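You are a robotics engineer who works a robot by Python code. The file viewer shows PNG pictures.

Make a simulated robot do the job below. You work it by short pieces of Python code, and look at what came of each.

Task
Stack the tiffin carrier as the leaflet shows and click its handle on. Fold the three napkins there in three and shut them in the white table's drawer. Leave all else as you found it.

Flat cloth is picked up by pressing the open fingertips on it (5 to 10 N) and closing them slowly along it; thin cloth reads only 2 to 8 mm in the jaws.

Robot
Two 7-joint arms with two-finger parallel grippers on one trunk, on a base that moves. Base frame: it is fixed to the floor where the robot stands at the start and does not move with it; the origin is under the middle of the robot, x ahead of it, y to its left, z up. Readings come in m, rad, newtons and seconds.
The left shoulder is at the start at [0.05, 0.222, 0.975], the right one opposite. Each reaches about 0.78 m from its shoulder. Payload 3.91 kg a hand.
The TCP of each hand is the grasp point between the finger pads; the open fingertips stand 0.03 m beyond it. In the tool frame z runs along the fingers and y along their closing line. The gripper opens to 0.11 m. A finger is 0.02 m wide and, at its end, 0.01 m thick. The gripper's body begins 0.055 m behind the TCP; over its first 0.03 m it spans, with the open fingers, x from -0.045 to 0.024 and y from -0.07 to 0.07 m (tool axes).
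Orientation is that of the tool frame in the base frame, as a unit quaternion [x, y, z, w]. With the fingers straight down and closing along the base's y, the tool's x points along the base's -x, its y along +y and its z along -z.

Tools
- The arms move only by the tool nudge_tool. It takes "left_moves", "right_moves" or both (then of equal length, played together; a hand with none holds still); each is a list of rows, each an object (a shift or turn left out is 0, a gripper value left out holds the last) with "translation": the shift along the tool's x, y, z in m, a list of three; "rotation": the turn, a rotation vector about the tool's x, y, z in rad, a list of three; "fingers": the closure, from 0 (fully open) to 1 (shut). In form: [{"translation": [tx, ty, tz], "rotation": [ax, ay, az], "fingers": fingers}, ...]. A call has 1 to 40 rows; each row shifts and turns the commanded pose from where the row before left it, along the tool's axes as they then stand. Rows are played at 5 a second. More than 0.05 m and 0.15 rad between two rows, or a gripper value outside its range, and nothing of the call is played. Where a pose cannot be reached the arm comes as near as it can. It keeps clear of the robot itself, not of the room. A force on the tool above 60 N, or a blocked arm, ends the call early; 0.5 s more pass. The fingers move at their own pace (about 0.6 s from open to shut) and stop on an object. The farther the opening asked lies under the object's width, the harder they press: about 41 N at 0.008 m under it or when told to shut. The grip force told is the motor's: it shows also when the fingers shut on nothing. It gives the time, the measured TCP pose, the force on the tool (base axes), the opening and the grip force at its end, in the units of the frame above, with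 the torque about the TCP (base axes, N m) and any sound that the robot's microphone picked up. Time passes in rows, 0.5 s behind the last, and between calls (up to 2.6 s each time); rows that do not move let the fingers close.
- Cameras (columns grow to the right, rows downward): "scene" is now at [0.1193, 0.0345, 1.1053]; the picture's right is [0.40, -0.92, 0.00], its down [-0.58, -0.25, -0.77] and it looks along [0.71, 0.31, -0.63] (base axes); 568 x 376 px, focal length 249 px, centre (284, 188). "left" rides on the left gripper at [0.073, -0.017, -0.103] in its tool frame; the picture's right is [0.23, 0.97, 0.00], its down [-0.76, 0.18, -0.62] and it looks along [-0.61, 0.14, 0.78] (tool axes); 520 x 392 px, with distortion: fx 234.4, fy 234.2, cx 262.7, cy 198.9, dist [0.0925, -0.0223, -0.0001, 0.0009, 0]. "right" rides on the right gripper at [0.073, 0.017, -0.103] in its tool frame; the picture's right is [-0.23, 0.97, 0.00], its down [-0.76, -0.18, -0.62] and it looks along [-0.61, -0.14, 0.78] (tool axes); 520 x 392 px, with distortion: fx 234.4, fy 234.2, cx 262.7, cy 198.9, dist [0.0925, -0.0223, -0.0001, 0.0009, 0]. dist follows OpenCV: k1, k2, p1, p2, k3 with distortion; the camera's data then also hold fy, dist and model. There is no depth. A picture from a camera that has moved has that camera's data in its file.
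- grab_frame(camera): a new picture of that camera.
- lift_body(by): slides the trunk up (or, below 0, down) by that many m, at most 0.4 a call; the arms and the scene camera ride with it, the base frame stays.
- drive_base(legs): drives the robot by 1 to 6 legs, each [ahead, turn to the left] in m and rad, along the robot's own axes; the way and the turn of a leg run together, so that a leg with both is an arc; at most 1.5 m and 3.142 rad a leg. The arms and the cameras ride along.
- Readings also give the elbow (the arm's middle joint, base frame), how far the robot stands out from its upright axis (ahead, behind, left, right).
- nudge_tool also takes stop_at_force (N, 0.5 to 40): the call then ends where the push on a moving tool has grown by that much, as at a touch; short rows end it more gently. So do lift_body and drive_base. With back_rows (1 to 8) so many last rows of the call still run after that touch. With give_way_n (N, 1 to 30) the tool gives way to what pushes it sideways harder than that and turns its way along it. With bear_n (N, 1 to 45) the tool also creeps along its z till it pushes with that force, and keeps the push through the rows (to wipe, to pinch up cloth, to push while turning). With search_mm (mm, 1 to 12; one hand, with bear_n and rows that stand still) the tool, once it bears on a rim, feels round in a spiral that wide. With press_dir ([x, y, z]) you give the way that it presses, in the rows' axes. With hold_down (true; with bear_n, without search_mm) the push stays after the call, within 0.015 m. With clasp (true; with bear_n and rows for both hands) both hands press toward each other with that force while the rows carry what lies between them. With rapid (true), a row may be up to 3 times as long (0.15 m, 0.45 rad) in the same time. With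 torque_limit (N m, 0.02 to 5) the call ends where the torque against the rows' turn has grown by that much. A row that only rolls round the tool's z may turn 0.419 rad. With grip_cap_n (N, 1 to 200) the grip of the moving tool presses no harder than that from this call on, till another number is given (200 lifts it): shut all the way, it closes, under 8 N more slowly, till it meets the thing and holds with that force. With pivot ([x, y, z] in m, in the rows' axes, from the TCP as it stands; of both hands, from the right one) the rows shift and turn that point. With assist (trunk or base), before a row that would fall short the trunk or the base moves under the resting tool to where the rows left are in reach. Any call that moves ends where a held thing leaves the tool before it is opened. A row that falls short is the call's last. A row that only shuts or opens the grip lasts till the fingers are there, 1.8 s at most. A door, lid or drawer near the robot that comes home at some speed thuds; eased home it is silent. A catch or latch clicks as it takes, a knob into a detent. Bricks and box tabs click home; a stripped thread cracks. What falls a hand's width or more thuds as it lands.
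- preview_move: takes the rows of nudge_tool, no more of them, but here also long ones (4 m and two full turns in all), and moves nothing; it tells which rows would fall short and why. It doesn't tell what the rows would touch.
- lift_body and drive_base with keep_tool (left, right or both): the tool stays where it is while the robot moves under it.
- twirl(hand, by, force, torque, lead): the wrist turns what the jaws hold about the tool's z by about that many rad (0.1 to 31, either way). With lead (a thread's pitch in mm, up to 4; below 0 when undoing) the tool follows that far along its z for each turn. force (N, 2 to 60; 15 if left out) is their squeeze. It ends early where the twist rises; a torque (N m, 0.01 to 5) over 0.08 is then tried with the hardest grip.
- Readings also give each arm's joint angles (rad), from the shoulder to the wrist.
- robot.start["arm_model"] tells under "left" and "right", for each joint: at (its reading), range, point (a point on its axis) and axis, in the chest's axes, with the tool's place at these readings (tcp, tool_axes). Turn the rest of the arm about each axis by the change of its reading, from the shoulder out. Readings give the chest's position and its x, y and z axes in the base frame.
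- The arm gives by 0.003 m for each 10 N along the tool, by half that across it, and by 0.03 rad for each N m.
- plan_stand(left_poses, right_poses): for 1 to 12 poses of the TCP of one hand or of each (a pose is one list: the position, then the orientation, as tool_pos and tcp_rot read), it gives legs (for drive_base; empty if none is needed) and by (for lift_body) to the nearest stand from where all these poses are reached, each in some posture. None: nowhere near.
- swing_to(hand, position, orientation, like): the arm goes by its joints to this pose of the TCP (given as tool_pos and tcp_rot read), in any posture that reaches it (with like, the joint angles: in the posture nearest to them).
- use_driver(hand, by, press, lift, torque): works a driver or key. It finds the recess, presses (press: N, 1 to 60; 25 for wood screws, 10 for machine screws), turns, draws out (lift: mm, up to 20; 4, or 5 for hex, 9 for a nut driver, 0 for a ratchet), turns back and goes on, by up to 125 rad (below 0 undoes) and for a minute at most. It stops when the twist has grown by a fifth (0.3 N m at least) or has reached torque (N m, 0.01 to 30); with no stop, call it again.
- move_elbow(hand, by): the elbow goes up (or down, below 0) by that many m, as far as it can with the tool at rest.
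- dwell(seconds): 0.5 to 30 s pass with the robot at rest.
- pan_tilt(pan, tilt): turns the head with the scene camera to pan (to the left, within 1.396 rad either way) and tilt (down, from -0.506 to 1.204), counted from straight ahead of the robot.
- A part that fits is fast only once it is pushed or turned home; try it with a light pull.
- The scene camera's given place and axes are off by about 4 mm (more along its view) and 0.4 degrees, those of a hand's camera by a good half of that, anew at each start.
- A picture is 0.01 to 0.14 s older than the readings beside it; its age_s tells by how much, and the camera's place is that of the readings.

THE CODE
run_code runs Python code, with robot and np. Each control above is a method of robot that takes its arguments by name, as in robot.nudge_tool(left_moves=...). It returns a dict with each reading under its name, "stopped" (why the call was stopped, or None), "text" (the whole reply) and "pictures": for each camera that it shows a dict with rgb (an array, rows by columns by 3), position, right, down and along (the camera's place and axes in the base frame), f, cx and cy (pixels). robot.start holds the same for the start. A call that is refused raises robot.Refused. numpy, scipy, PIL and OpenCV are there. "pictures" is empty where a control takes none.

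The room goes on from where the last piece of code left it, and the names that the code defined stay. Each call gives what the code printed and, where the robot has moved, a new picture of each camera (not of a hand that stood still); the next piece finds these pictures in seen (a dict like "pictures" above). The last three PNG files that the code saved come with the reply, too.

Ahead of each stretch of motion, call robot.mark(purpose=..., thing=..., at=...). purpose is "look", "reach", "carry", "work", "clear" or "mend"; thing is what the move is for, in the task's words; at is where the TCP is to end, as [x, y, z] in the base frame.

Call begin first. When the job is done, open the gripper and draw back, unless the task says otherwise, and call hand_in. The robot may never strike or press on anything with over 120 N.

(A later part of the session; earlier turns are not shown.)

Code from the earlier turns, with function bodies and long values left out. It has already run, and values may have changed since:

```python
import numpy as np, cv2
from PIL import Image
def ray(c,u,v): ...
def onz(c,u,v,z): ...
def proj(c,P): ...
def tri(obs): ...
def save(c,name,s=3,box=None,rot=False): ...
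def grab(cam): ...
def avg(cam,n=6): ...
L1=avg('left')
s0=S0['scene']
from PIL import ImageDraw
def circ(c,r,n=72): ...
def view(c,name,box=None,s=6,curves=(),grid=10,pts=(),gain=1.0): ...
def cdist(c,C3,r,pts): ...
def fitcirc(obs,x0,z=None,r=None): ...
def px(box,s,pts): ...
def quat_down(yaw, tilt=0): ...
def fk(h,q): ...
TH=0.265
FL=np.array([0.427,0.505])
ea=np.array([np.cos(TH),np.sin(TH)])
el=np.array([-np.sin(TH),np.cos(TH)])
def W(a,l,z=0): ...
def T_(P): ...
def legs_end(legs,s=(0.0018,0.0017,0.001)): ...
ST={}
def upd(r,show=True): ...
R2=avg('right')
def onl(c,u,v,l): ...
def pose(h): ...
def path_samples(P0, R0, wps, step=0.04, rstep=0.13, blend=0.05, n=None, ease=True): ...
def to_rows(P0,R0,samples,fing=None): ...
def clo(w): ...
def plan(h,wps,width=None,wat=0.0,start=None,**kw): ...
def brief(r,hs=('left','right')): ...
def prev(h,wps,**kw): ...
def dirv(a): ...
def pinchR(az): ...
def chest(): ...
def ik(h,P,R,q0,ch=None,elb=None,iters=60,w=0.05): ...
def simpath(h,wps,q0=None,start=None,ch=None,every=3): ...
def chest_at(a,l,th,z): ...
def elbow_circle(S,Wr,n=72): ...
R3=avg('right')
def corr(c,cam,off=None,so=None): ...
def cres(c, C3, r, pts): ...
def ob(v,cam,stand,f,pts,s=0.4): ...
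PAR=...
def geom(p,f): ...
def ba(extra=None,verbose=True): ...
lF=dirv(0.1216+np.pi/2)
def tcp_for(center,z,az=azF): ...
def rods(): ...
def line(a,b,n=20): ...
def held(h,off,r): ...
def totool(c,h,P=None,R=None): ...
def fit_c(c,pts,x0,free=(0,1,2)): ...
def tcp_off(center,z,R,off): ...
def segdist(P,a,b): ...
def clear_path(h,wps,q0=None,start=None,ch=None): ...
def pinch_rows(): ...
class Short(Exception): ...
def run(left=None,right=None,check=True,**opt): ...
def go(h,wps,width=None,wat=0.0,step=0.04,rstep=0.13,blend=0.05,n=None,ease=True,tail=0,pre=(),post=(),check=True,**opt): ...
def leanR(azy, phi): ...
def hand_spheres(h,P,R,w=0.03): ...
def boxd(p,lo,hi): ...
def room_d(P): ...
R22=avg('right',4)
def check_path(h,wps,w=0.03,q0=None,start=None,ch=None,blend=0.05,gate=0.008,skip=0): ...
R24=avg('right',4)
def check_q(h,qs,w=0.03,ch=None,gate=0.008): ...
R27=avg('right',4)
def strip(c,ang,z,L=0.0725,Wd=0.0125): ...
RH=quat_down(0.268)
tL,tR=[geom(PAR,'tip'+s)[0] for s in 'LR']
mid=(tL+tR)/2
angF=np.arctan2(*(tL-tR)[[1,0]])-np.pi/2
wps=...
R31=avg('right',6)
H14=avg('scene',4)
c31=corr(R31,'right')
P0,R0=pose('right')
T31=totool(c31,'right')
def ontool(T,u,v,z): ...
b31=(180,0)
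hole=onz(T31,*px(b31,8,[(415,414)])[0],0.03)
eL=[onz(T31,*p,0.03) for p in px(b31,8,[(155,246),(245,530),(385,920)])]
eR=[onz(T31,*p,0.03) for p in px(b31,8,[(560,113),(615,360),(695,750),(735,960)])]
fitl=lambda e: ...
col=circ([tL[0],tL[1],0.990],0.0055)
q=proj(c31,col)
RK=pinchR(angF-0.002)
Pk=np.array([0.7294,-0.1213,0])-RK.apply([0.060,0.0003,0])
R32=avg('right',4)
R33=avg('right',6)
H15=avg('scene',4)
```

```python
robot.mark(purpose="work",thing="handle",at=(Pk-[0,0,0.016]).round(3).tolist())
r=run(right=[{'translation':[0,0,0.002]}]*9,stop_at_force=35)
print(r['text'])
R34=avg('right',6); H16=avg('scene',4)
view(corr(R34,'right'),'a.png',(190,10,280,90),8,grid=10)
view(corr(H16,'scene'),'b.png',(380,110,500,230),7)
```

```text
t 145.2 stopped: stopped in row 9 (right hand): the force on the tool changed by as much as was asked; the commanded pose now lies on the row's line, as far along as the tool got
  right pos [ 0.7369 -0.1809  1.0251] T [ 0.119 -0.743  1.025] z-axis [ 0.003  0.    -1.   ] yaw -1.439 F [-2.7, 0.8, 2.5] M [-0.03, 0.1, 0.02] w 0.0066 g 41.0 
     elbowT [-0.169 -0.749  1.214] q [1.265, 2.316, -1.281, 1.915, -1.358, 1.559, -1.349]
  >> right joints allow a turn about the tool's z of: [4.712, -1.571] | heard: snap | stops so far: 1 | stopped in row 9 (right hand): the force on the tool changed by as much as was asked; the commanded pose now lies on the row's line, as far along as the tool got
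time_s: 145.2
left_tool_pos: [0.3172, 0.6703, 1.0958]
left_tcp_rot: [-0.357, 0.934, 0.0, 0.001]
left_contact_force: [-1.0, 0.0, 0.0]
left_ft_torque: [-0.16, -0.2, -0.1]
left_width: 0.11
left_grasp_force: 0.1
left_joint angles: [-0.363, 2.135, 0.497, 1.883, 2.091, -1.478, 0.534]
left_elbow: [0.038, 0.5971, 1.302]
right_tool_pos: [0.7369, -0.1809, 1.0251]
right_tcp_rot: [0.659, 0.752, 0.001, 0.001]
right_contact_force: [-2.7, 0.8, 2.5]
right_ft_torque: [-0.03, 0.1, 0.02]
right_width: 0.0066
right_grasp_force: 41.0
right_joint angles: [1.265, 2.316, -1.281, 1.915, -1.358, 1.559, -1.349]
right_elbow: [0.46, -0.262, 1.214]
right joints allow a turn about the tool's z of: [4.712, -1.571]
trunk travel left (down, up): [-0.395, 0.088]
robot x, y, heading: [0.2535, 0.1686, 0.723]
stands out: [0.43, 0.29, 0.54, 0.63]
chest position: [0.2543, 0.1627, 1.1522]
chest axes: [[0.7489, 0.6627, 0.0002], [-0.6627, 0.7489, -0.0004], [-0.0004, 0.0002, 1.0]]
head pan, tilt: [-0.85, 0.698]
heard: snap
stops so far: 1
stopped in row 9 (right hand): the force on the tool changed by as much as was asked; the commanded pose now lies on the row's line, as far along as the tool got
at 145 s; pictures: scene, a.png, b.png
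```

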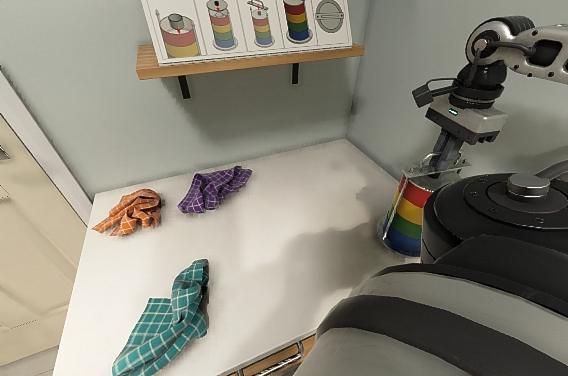

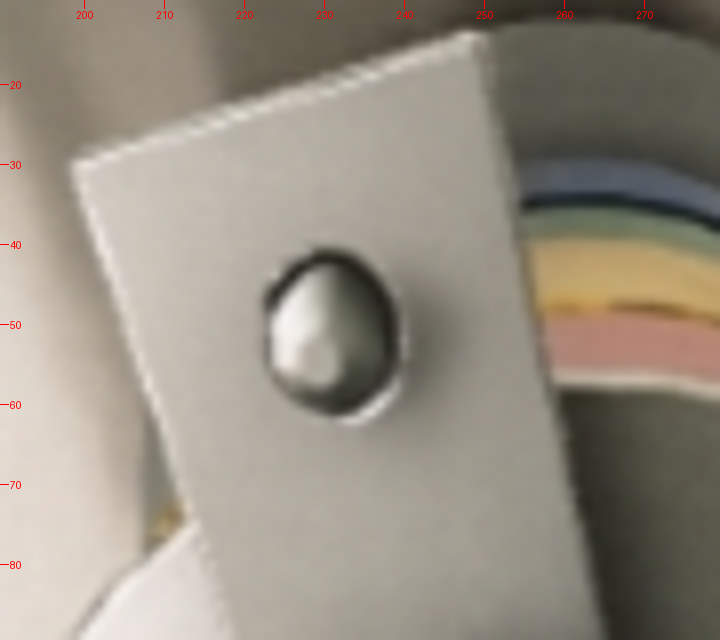

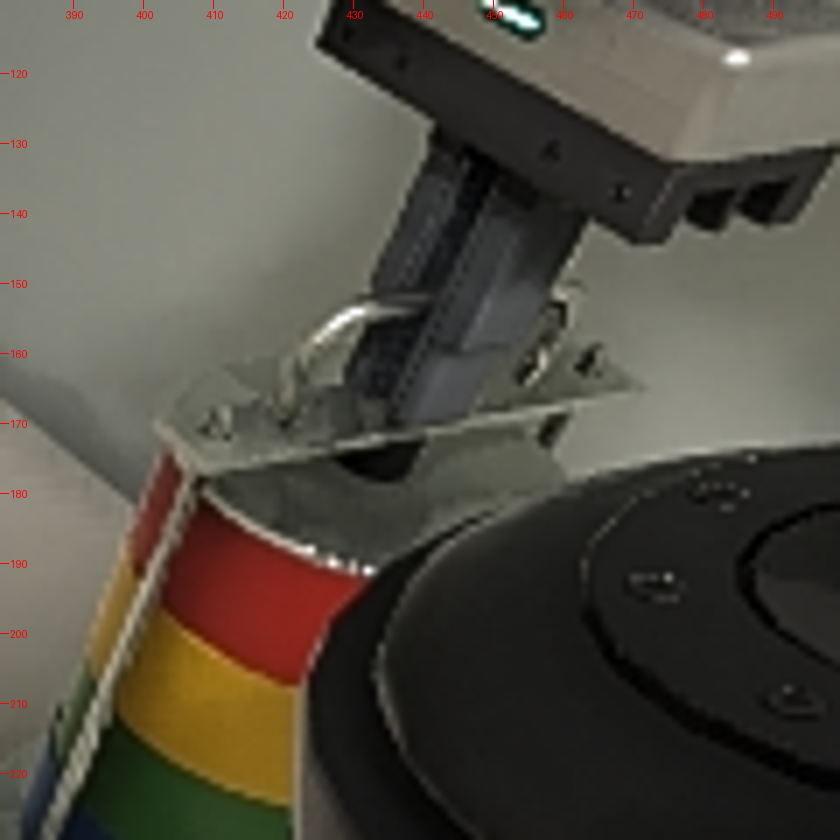

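```python
r=run(right=[{'translation':[0,0,-0.0022]}]*2+[{},{},{}])
R35=avg('right',6); H17=avg('scene',4)
view(corr(R35,'right'),'a.png',(190,0,330,90),8,grid=10)
view(corr(R34,'right'),'b.png',(190,0,330,90),8,grid=10)
```

```text
t 146.3 stopped: None
  right pos [ 0.7372 -0.1811  1.0252] T [ 0.12  -0.743  1.025] z-axis [ 0.  0. -1.] yaw -1.439 F [-1.1, 0.5, -9.9] M [-0.06, 0.06, 0.03] w 0.0066 g 41.1 
     elbowT [-0.169 -0.749  1.215] q [1.264, 2.318, -1.279, 1.918, -1.354, 1.559, -1.349]
  >> right joints allow a turn about the tool's z of: [4.712, -1.571] | stops so far: 1
at 146 s; pictures: scene, a.png, b.png
```

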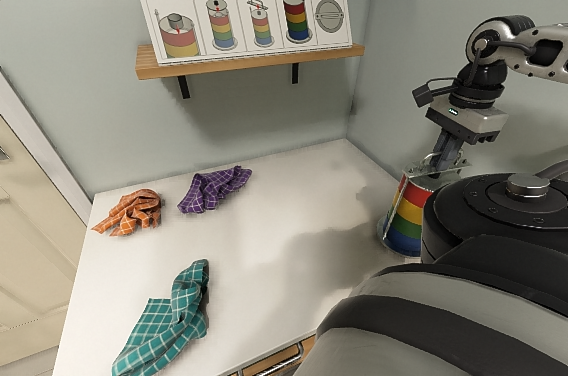

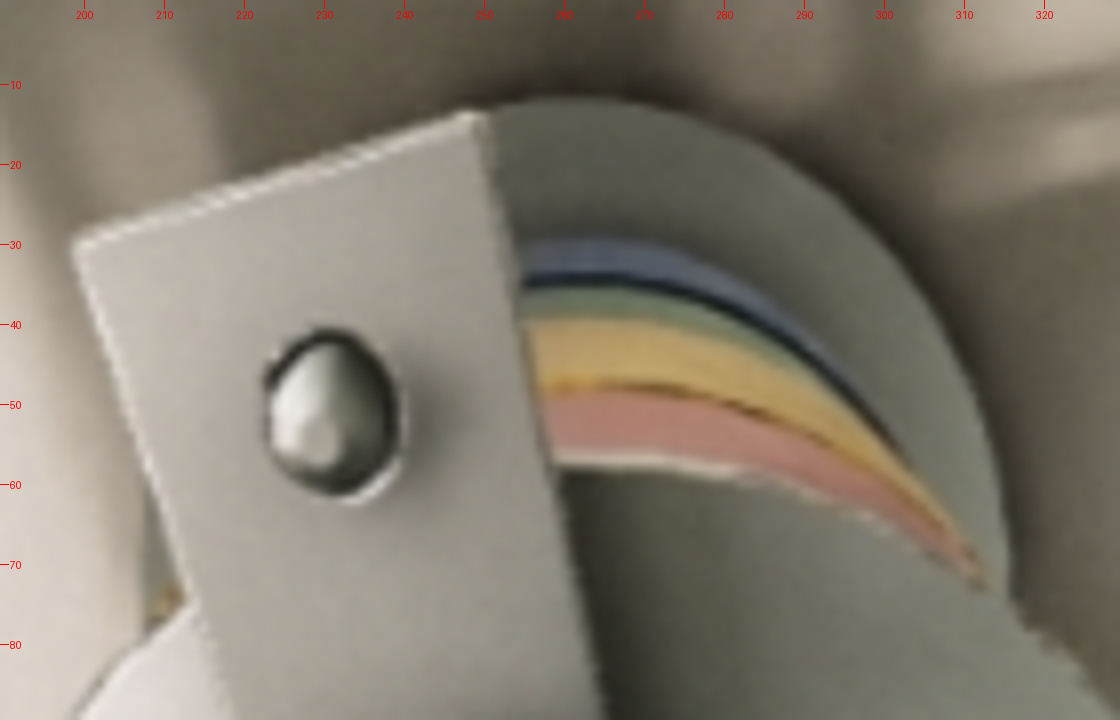

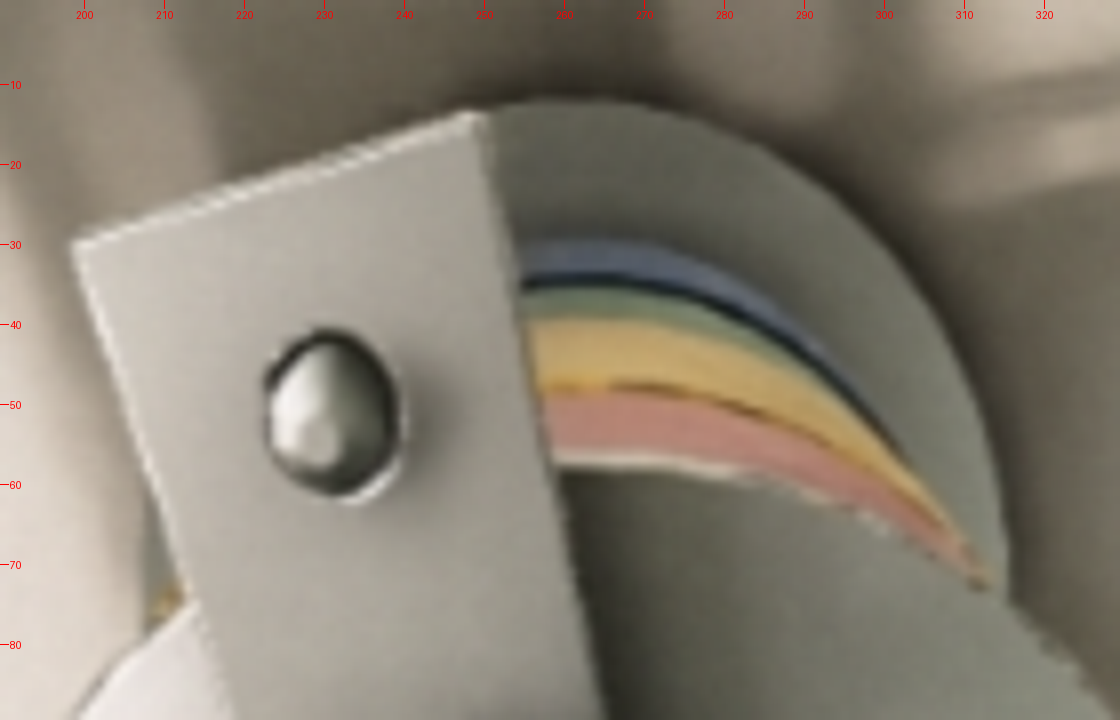

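```python
P0,R0=pose('right')
robot.mark(purpose="clear",thing="handle",at=(P0+[0,0,0.065]).round(3).tolist())
r=run(right=[{'translation':[0,0,0.0035]},{'fingers':clo(0.045)},{},{'translation':[0,0,-0.012]},{'translation':[0,0,-0.03]},{'translation':[0,0,-0.02]}])
H18=avg('scene',6)
view(H18,'a.png',(80,150,270,376),6)
view(R3,'b.png',(205,0,370,140),8,gain=1.2)
view(R2,'c.png',(295,0,475,140),8,gain=1.2)
```

```text
t 148.1 stopped: None
  right pos [ 0.7362 -0.1803  1.0867] T [ 0.119 -0.742  1.087] z-axis [-0.     0.003 -1.   ] yaw -1.439 F [-0.1, -0.1, -0.7] M [0.16, 0.25, -0.13] w 0.0445 g 0.1 
     elbowT [-0.166 -0.746  1.229] q [1.206, 2.318, -1.068, 1.852, -1.267, 1.716, -1.358]
  >> right joints allow a turn about the tool's z of: [4.538, -1.571] | stops so far: 1
at 148 s; pictures: scene, right, a.png, b.png, c.png
```

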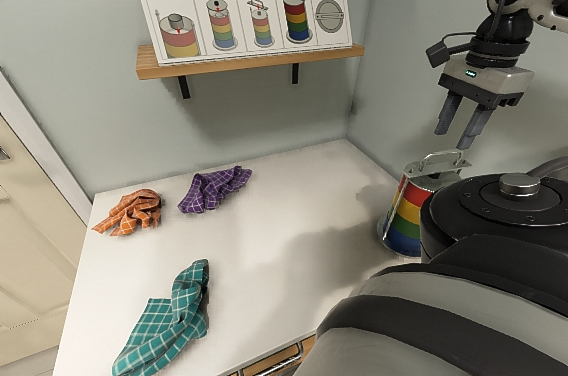

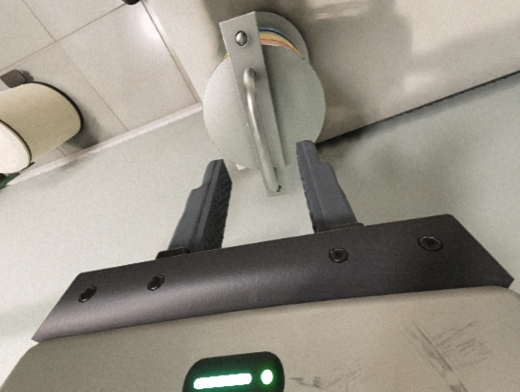

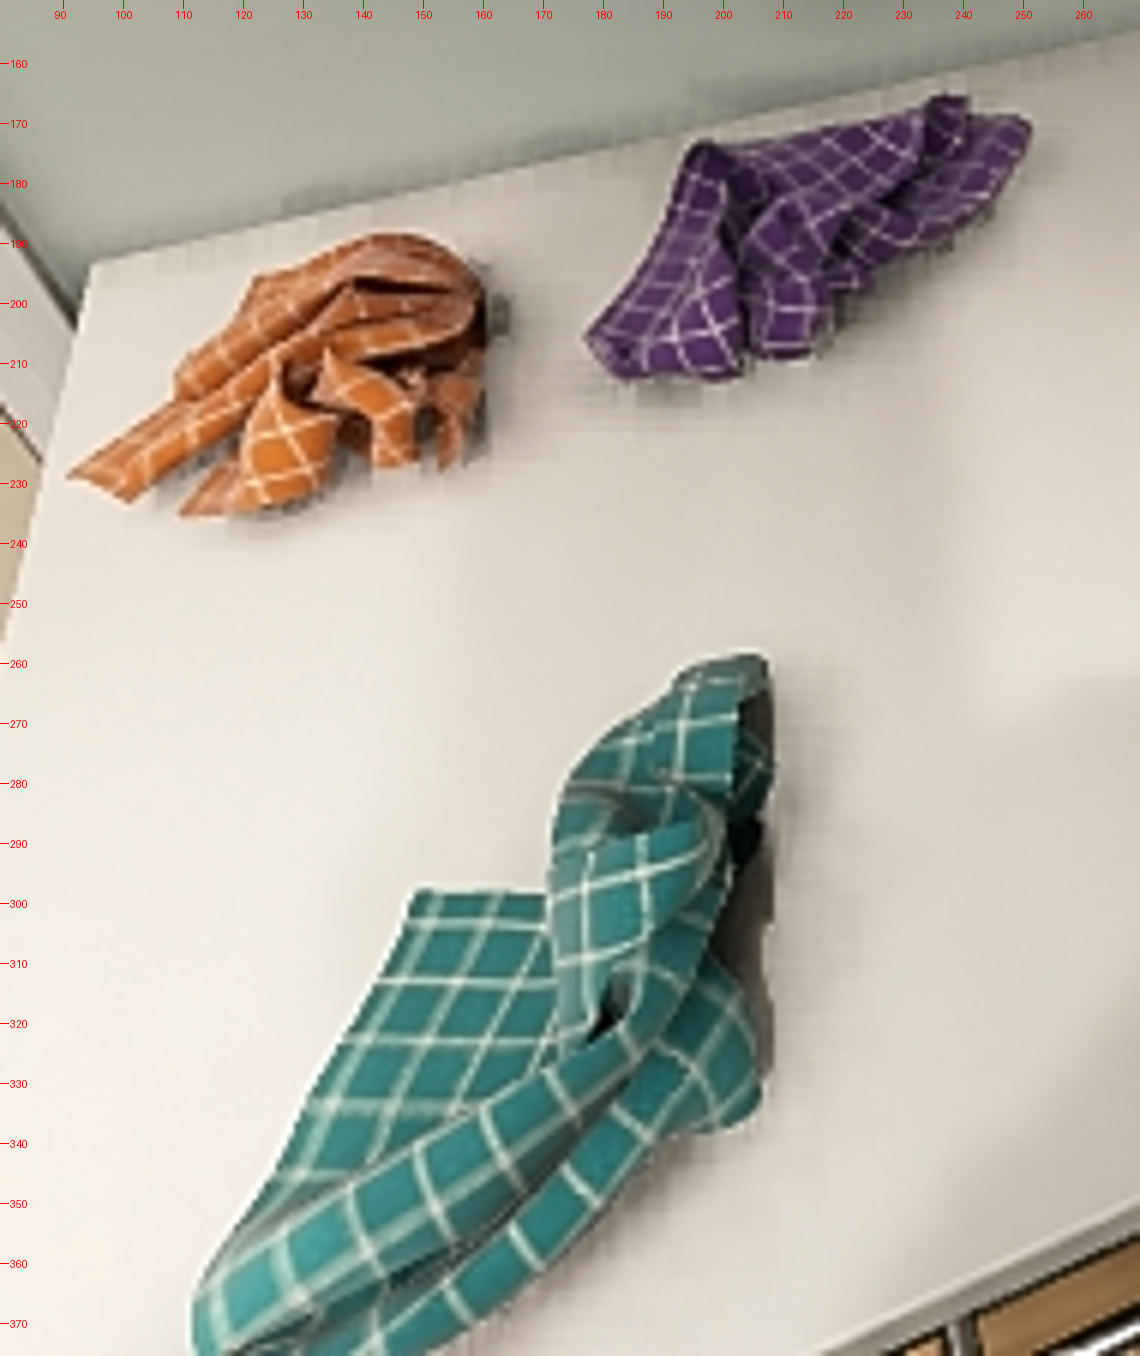

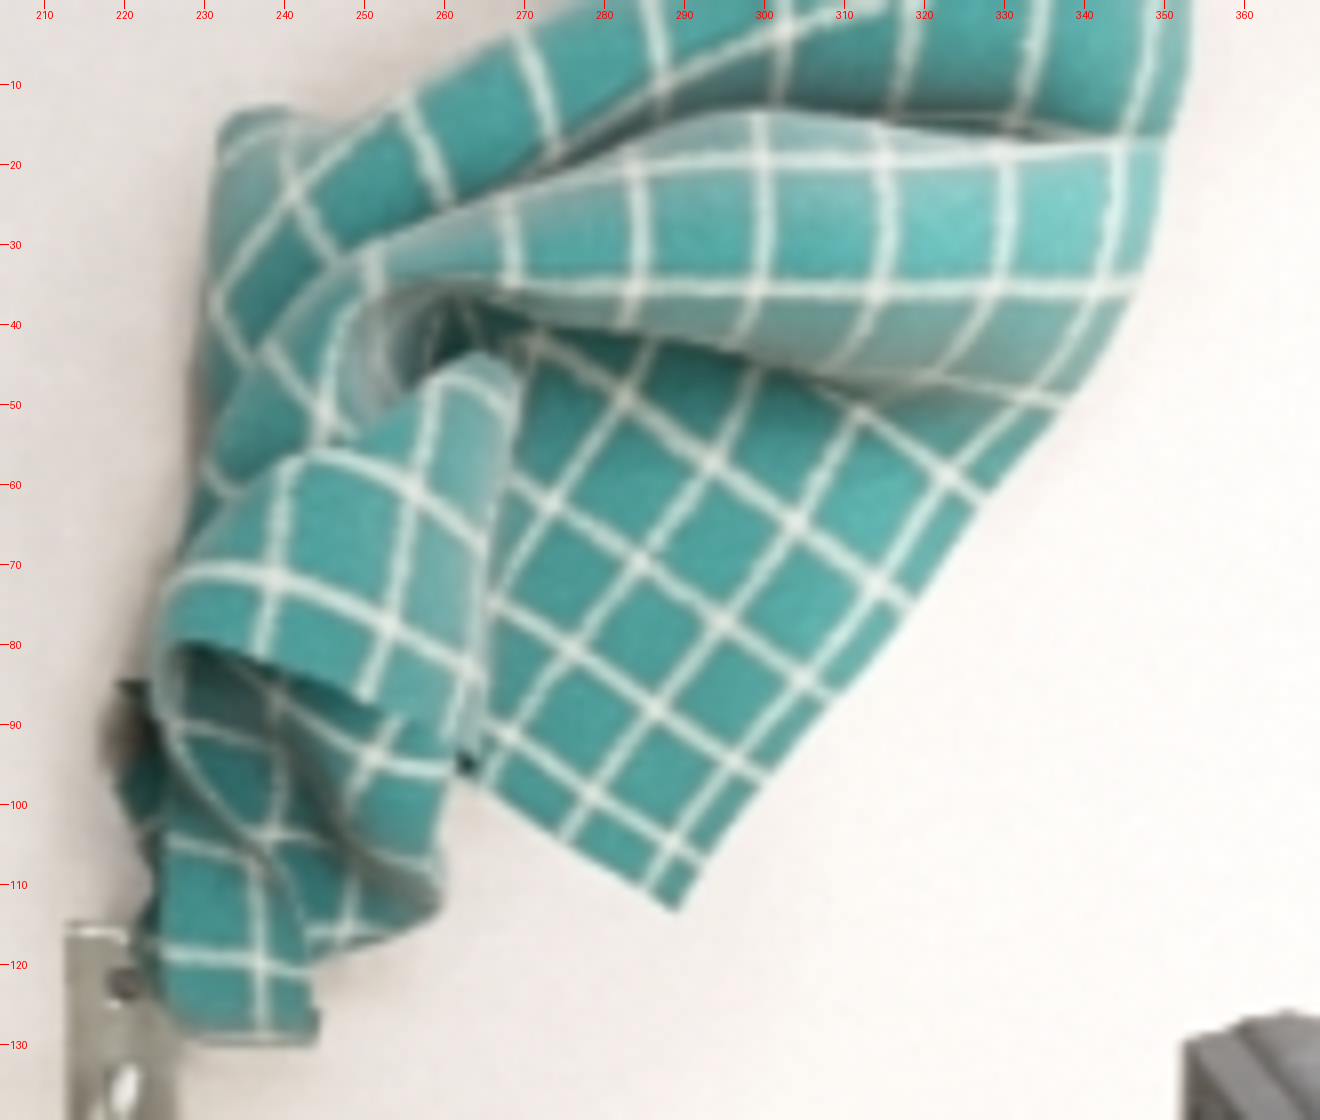

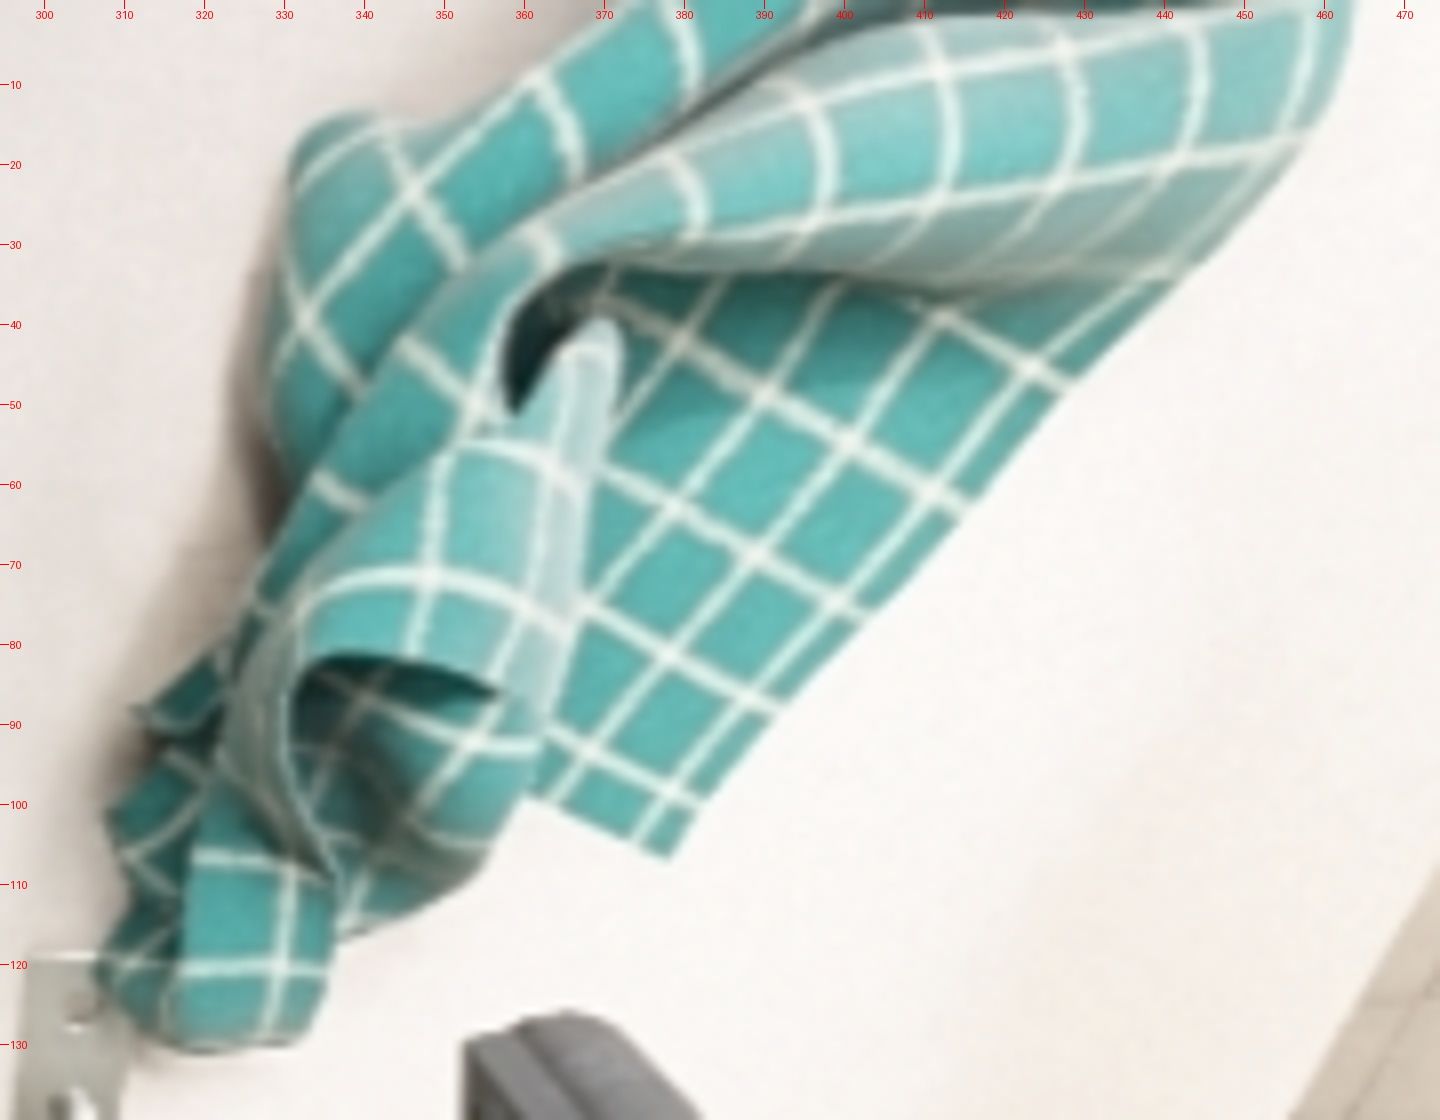

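```python
_room_d=room_d
def room_d(P):
    d=_room_d(P)
    d['tiffin']=min(segdist(P,np.array([0.7375,-0.1835,0.78]),np.array([0.7375,-0.1835,0.93]))-0.06, segdist(P,np.array([*tL[:2],0.995]),np.array([*tR[:2],0.995]))-0.014, segdist(P,mid+0.035*lF+[0,0,0.03],mid-0.035*lF+[0,0,0.03])-0.006)
    return d
P0,R0=pose('right')
wps=[(W(0.15,-0.55,1.11),quat_down(-0.7)),(W(0.125,-0.186,1.06),quat_down(0.723))]
q=check_path('right',wps,w=0.045,skip=1)
robot.mark(purpose="reach",thing="teal napkin",at=W(0.13,-0.36,1.06).round(3).tolist())
r=go('right',wps)
c_,Rc_=chest()
for th in (0.3,0.15,0.0): check_q('right',[ST['right_joint angles']],ch=chest_at(-0.256,-0.285,th,c_[2]))
robot.pan_tilt(pan=0.1,tilt=0.9)
r=brief(robot.drive_base(legs=[[0,-0.458]]))
print(T_(ST['chest position']),ST['robot x, y, heading'][2]-TH)
N1=avg('scene',6); NL1=avg('left',4); NR1=avg('right',4)
view(N1,'a.png',s=3,grid=20)
```

```text
{'wall': (0.092, 'elbow', 6), 'rail': (0.039, 'elbow', 8), 'rods': (0.06, 'hand', 2), 'tiffin': (0.03, 'hand', 1), 'rail_any': (0.015, 'elbow', 3)} n 30 ikerr 0.0169 q [ 1.52  0.48 -1.18  1.88 -1.5   1.93 -1.73] elbow [ 0.185 -0.449  1.147]
t 152.4 stopped: None
  right pos [0.5986 0.3588 1.0582] T [ 0.127 -0.186  1.058] z-axis [-0.004 -0.006 -1.   ] yaw 0.724 F [-0.1, -1.9, 0.6] M [0.16, 0.04, -0.06] w 0.0445 g 0.1 
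     elbowT [ 0.182 -0.464  1.198] q [1.73, 0.527, -1.436, 1.871, -1.367, 1.735, -1.768]
  >> right joints allow a turn about the tool's z of: [4.887, -1.222] | stops so far: 1
{}
{}
{}
t 155.9 stopped: None
  left pos [0.5355 0.5904 1.0949] T [0.127 0.054 1.095] z-axis [ 0.002  0.    -1.   ] yaw 0.271 F [0.1, -0.4, 1.5] M [-0.17, -0.21, 0.1] w 0.11 g 0.1 
     elbowT [-0.13   0.184  1.302] q [-0.367, 2.131, 0.499, 1.885, 2.086, -1.477, 0.536]
  right pos [0.6492 0.187  1.0585] T [ 0.131 -0.365  1.058] z-axis [-0.006 -0.001 -1.   ] yaw 0.263 F [-0.5, -1.4, 0.4] M [0.13, -0.04, -0.02] w 0.0445 g 0.0 
     elbowT [ 0.058 -0.639  1.198] q [1.73, 0.527, -1.435, 1.874, -1.367, 1.735, -1.765]
  >> stops so far: 1
[-0.2560073 -0.2851015  1.1529   ] 0.0
at 156 s; pictures: scene, right, left, a.png
```

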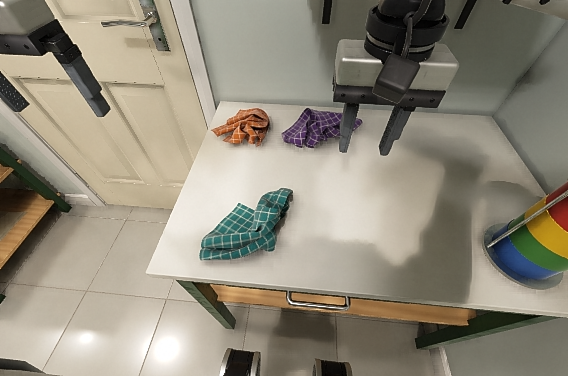

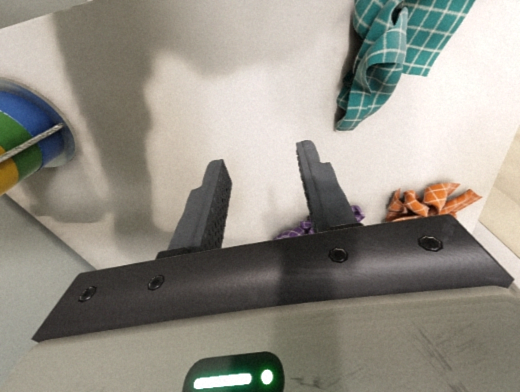

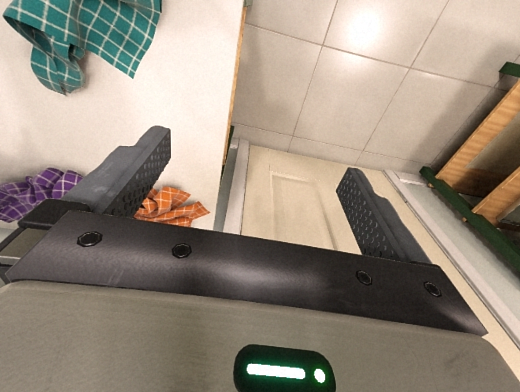

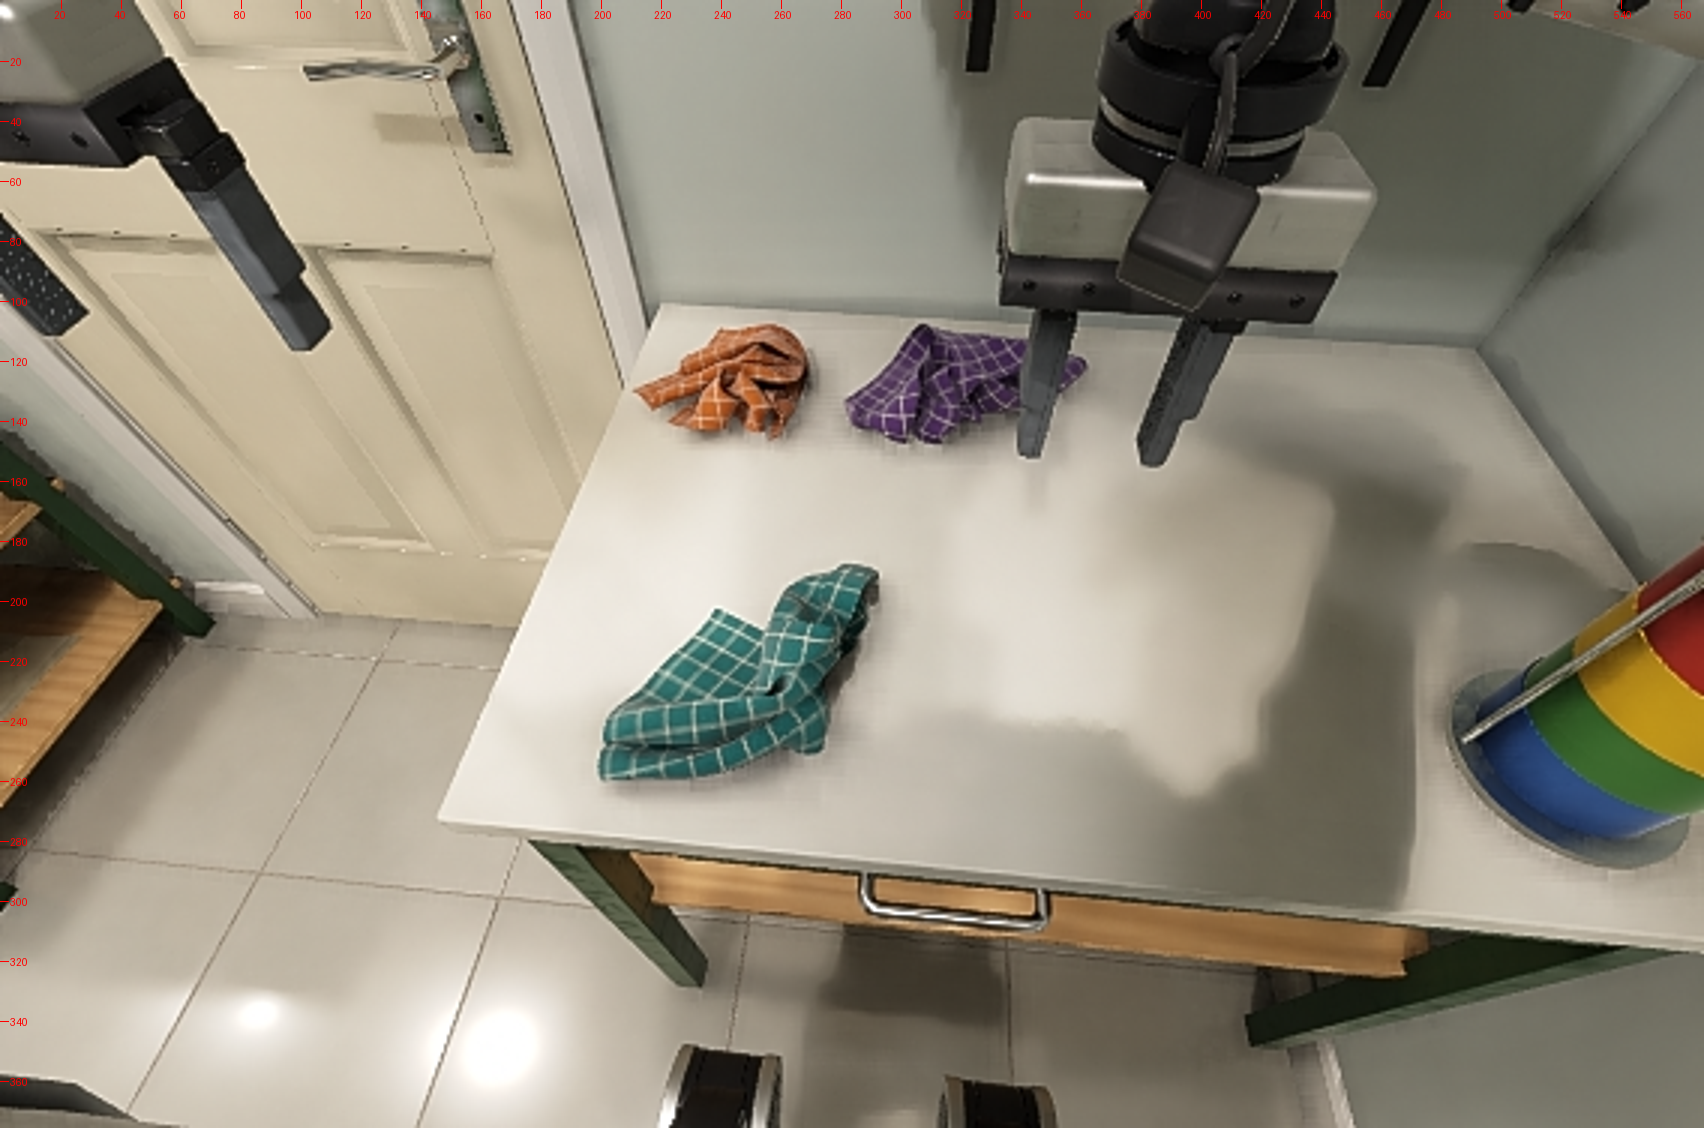

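```python
ZT=0.7805
def ortho(c,name,ar=(-0.05,0.45),lr=(0.05,-0.55),z=None,res=0.0005,marks=(),gain=1.0,ret=False):
    z=ZT if z is None else z
    A_=np.arange(ar[1],ar[0],-res); L_=np.arange(lr[0],lr[1],-res)
    LL,AA=np.meshgrid(L_,A_); P=np.stack([FL[0]+AA*ea[0]+LL*el[0],FL[1]+AA*ea[1]+LL*el[1],np.full_like(AA,z)],-1).reshape(-1,3)
    q=proj(c,P); dep=(P-c['position'])@c['along']; rel=P-c['position']
    rr=np.hypot(rel@c['right'],rel@c['down'])/np.maximum(dep,1e-6); q[(dep<0.01)|(rr>1.6)]=-50
    q=q.reshape(*AA.shape,2).astype(np.float32)
    a=c['rgb']
    if gain!=1.0: a=np.clip(255*(a/255.)**(1/gain),0,255).astype(np.uint8)
    o=cv2.remap(a,q[...,0],q[...,1],cv2.INTER_CUBIC)
    if ret: return o,A_,L_
    im=Image.fromarray(o); d=ImageDraw.Draw(im)
    X=lambda a_,l_:((lr[0]-l_)/res,(ar[1]-a_)/res)
    for a_ in np.arange(np.ceil(ar[0]/0.05)*0.05,ar[1],0.05):
        for l_ in np.arange(np.floor(lr[0]/0.05)*0.05,lr[1],-0.05):
            x,y=X(a_,l_); d.line([(x-4,y),(x+4,y)],fill=(255,0,0)); d.line([(x,y-4),(x,y+4)],fill=(255,0,0))
        d.text((2,X(a_,0)[1]-5),'%.2f'%a_,fill=(255,0,0))
    for l_ in np.arange(np.floor(lr[0]/0.05)*0.05,lr[1],-0.05): d.text((X(0,l_)[0]-12,2),'%.2f'%l_,fill=(255,0,0))
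    for m in marks:
        m=np.atleast_2d(m)
        if len(m)==1: x,y=X(*m[0][:2]); d.ellipse([x-5,y-5,x+5,y+5],outline=(255,0,255))
        else: d.line([X(*p[:2]) for p in m],fill=(255,0,255))
    if name: im.save(name)
    return im
view(N1,'a.png',(190,180,300,270),12)
ortho(corr(N1,'scene'),'b.png',(0,0.32),(0,-0.32),res=0.0003)
view(L1,'c.png',(210,135,310,230),12)
```

```text
at 156 s; pictures: a.png, b.png, c.png
```

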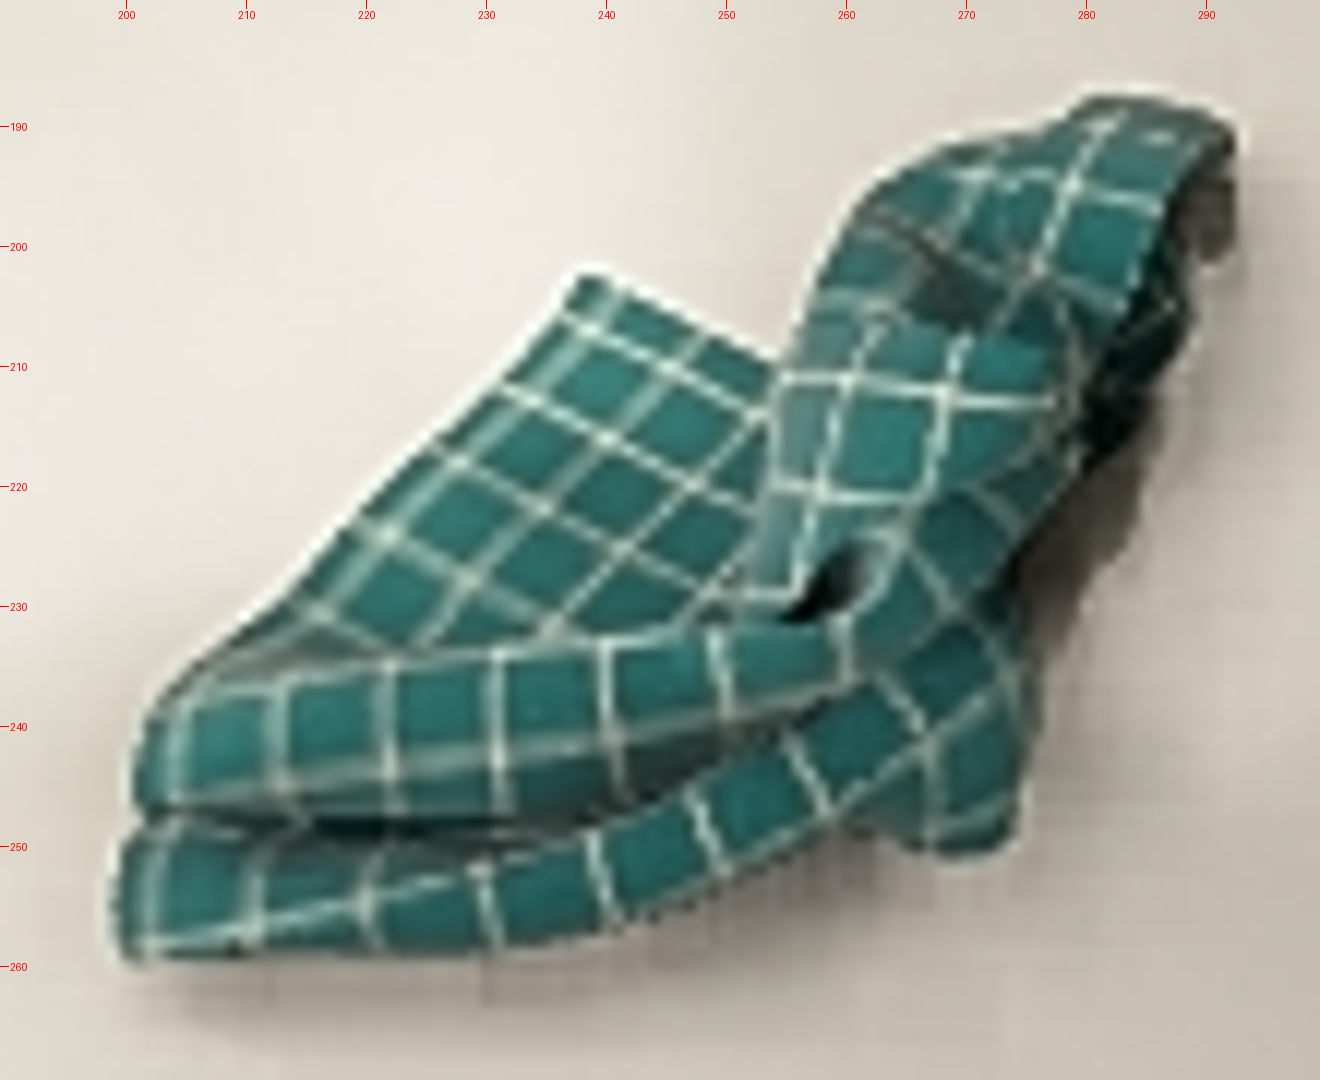

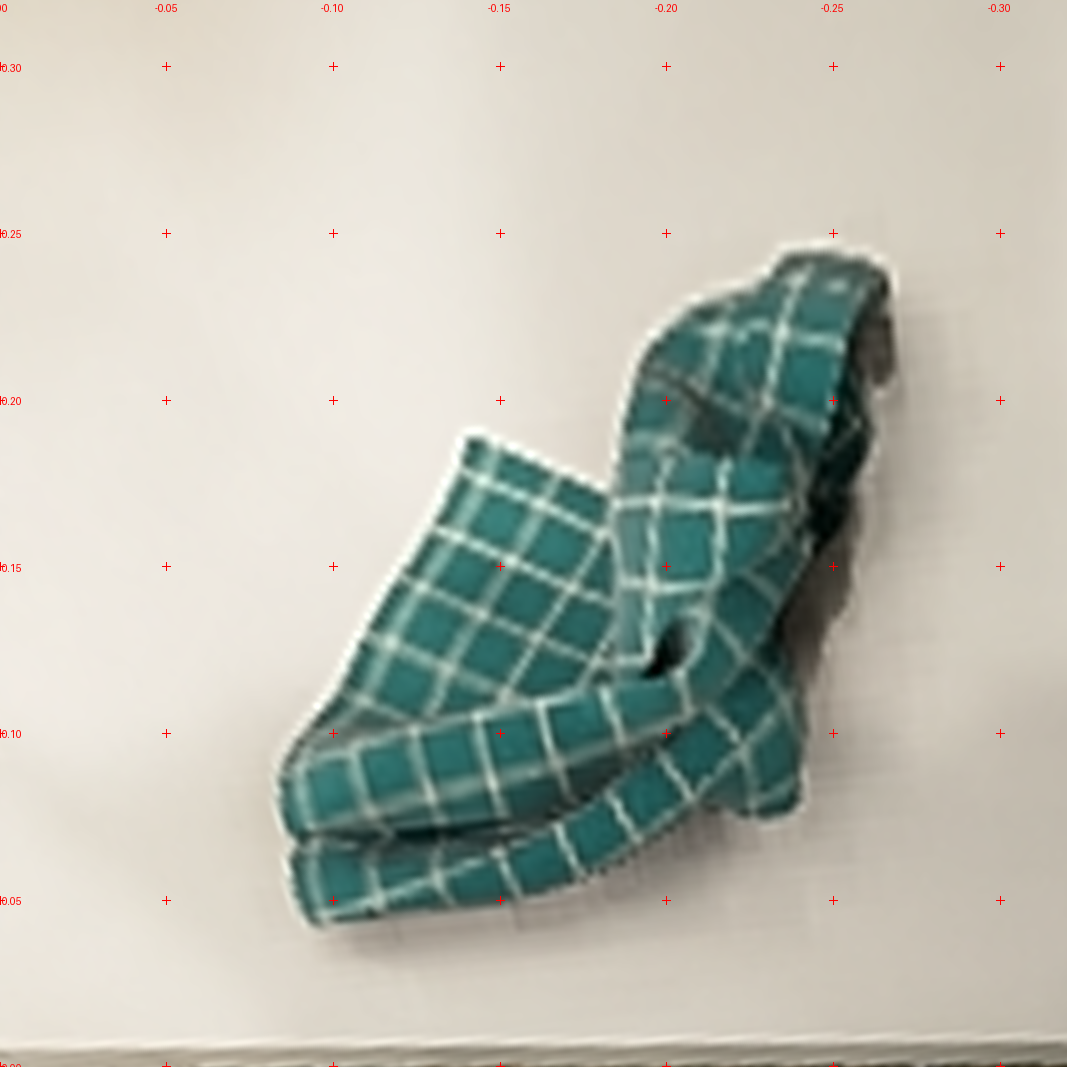

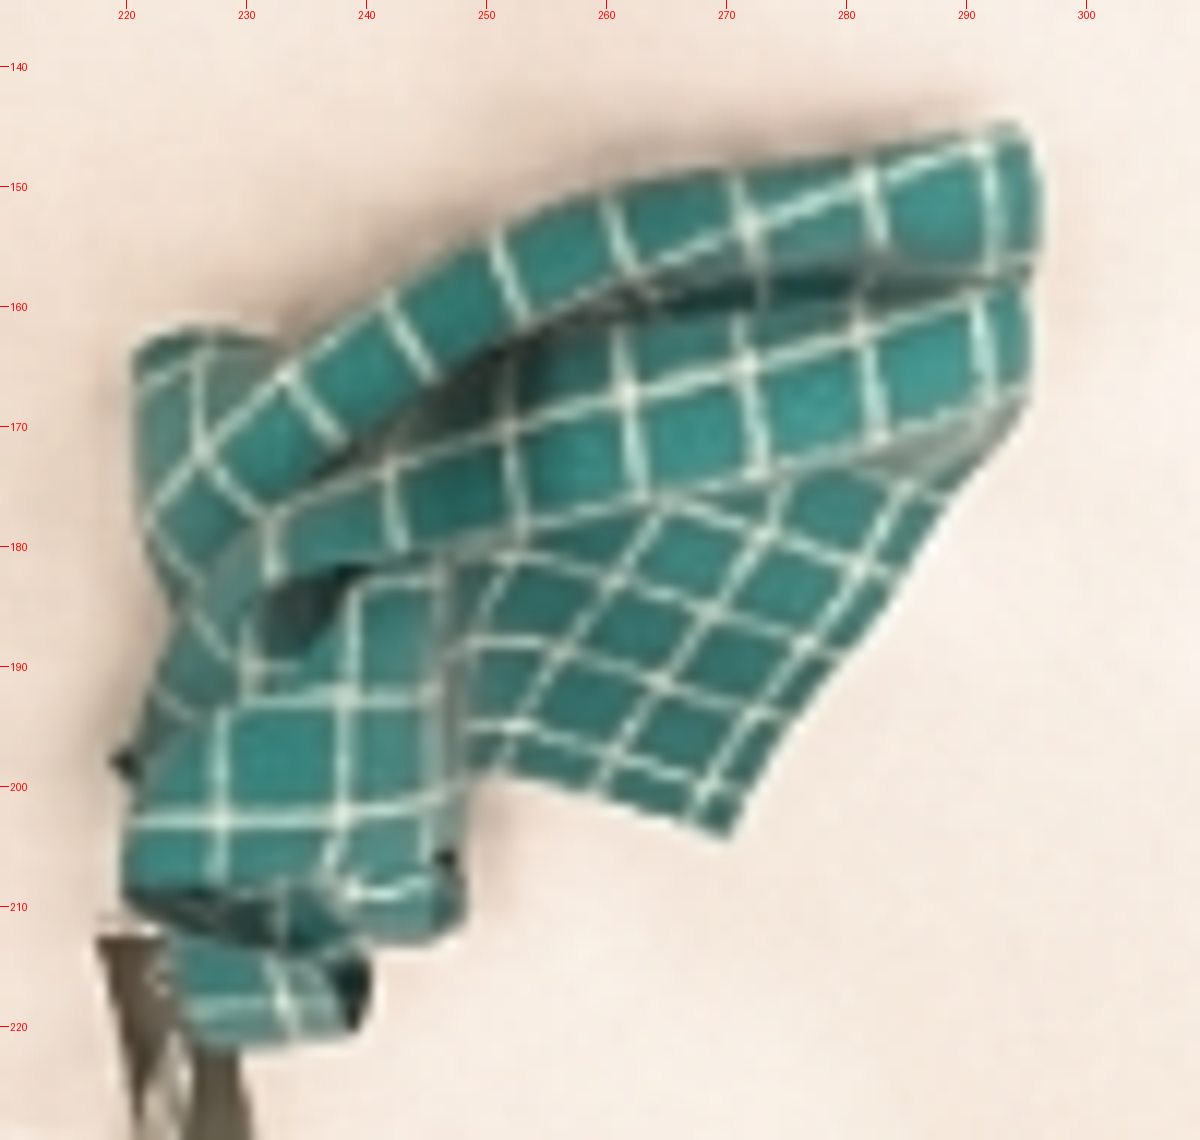

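```python
view(R22,'a.png',(0,160,230,310),6)
view(corr(N1,'scene'),'b.png',(170,270,500,376),4.5)
view(s0,'c.png',(150,160,430,250),5.5)
```

```text
at 156 s; pictures: a.png, b.png, c.png
```

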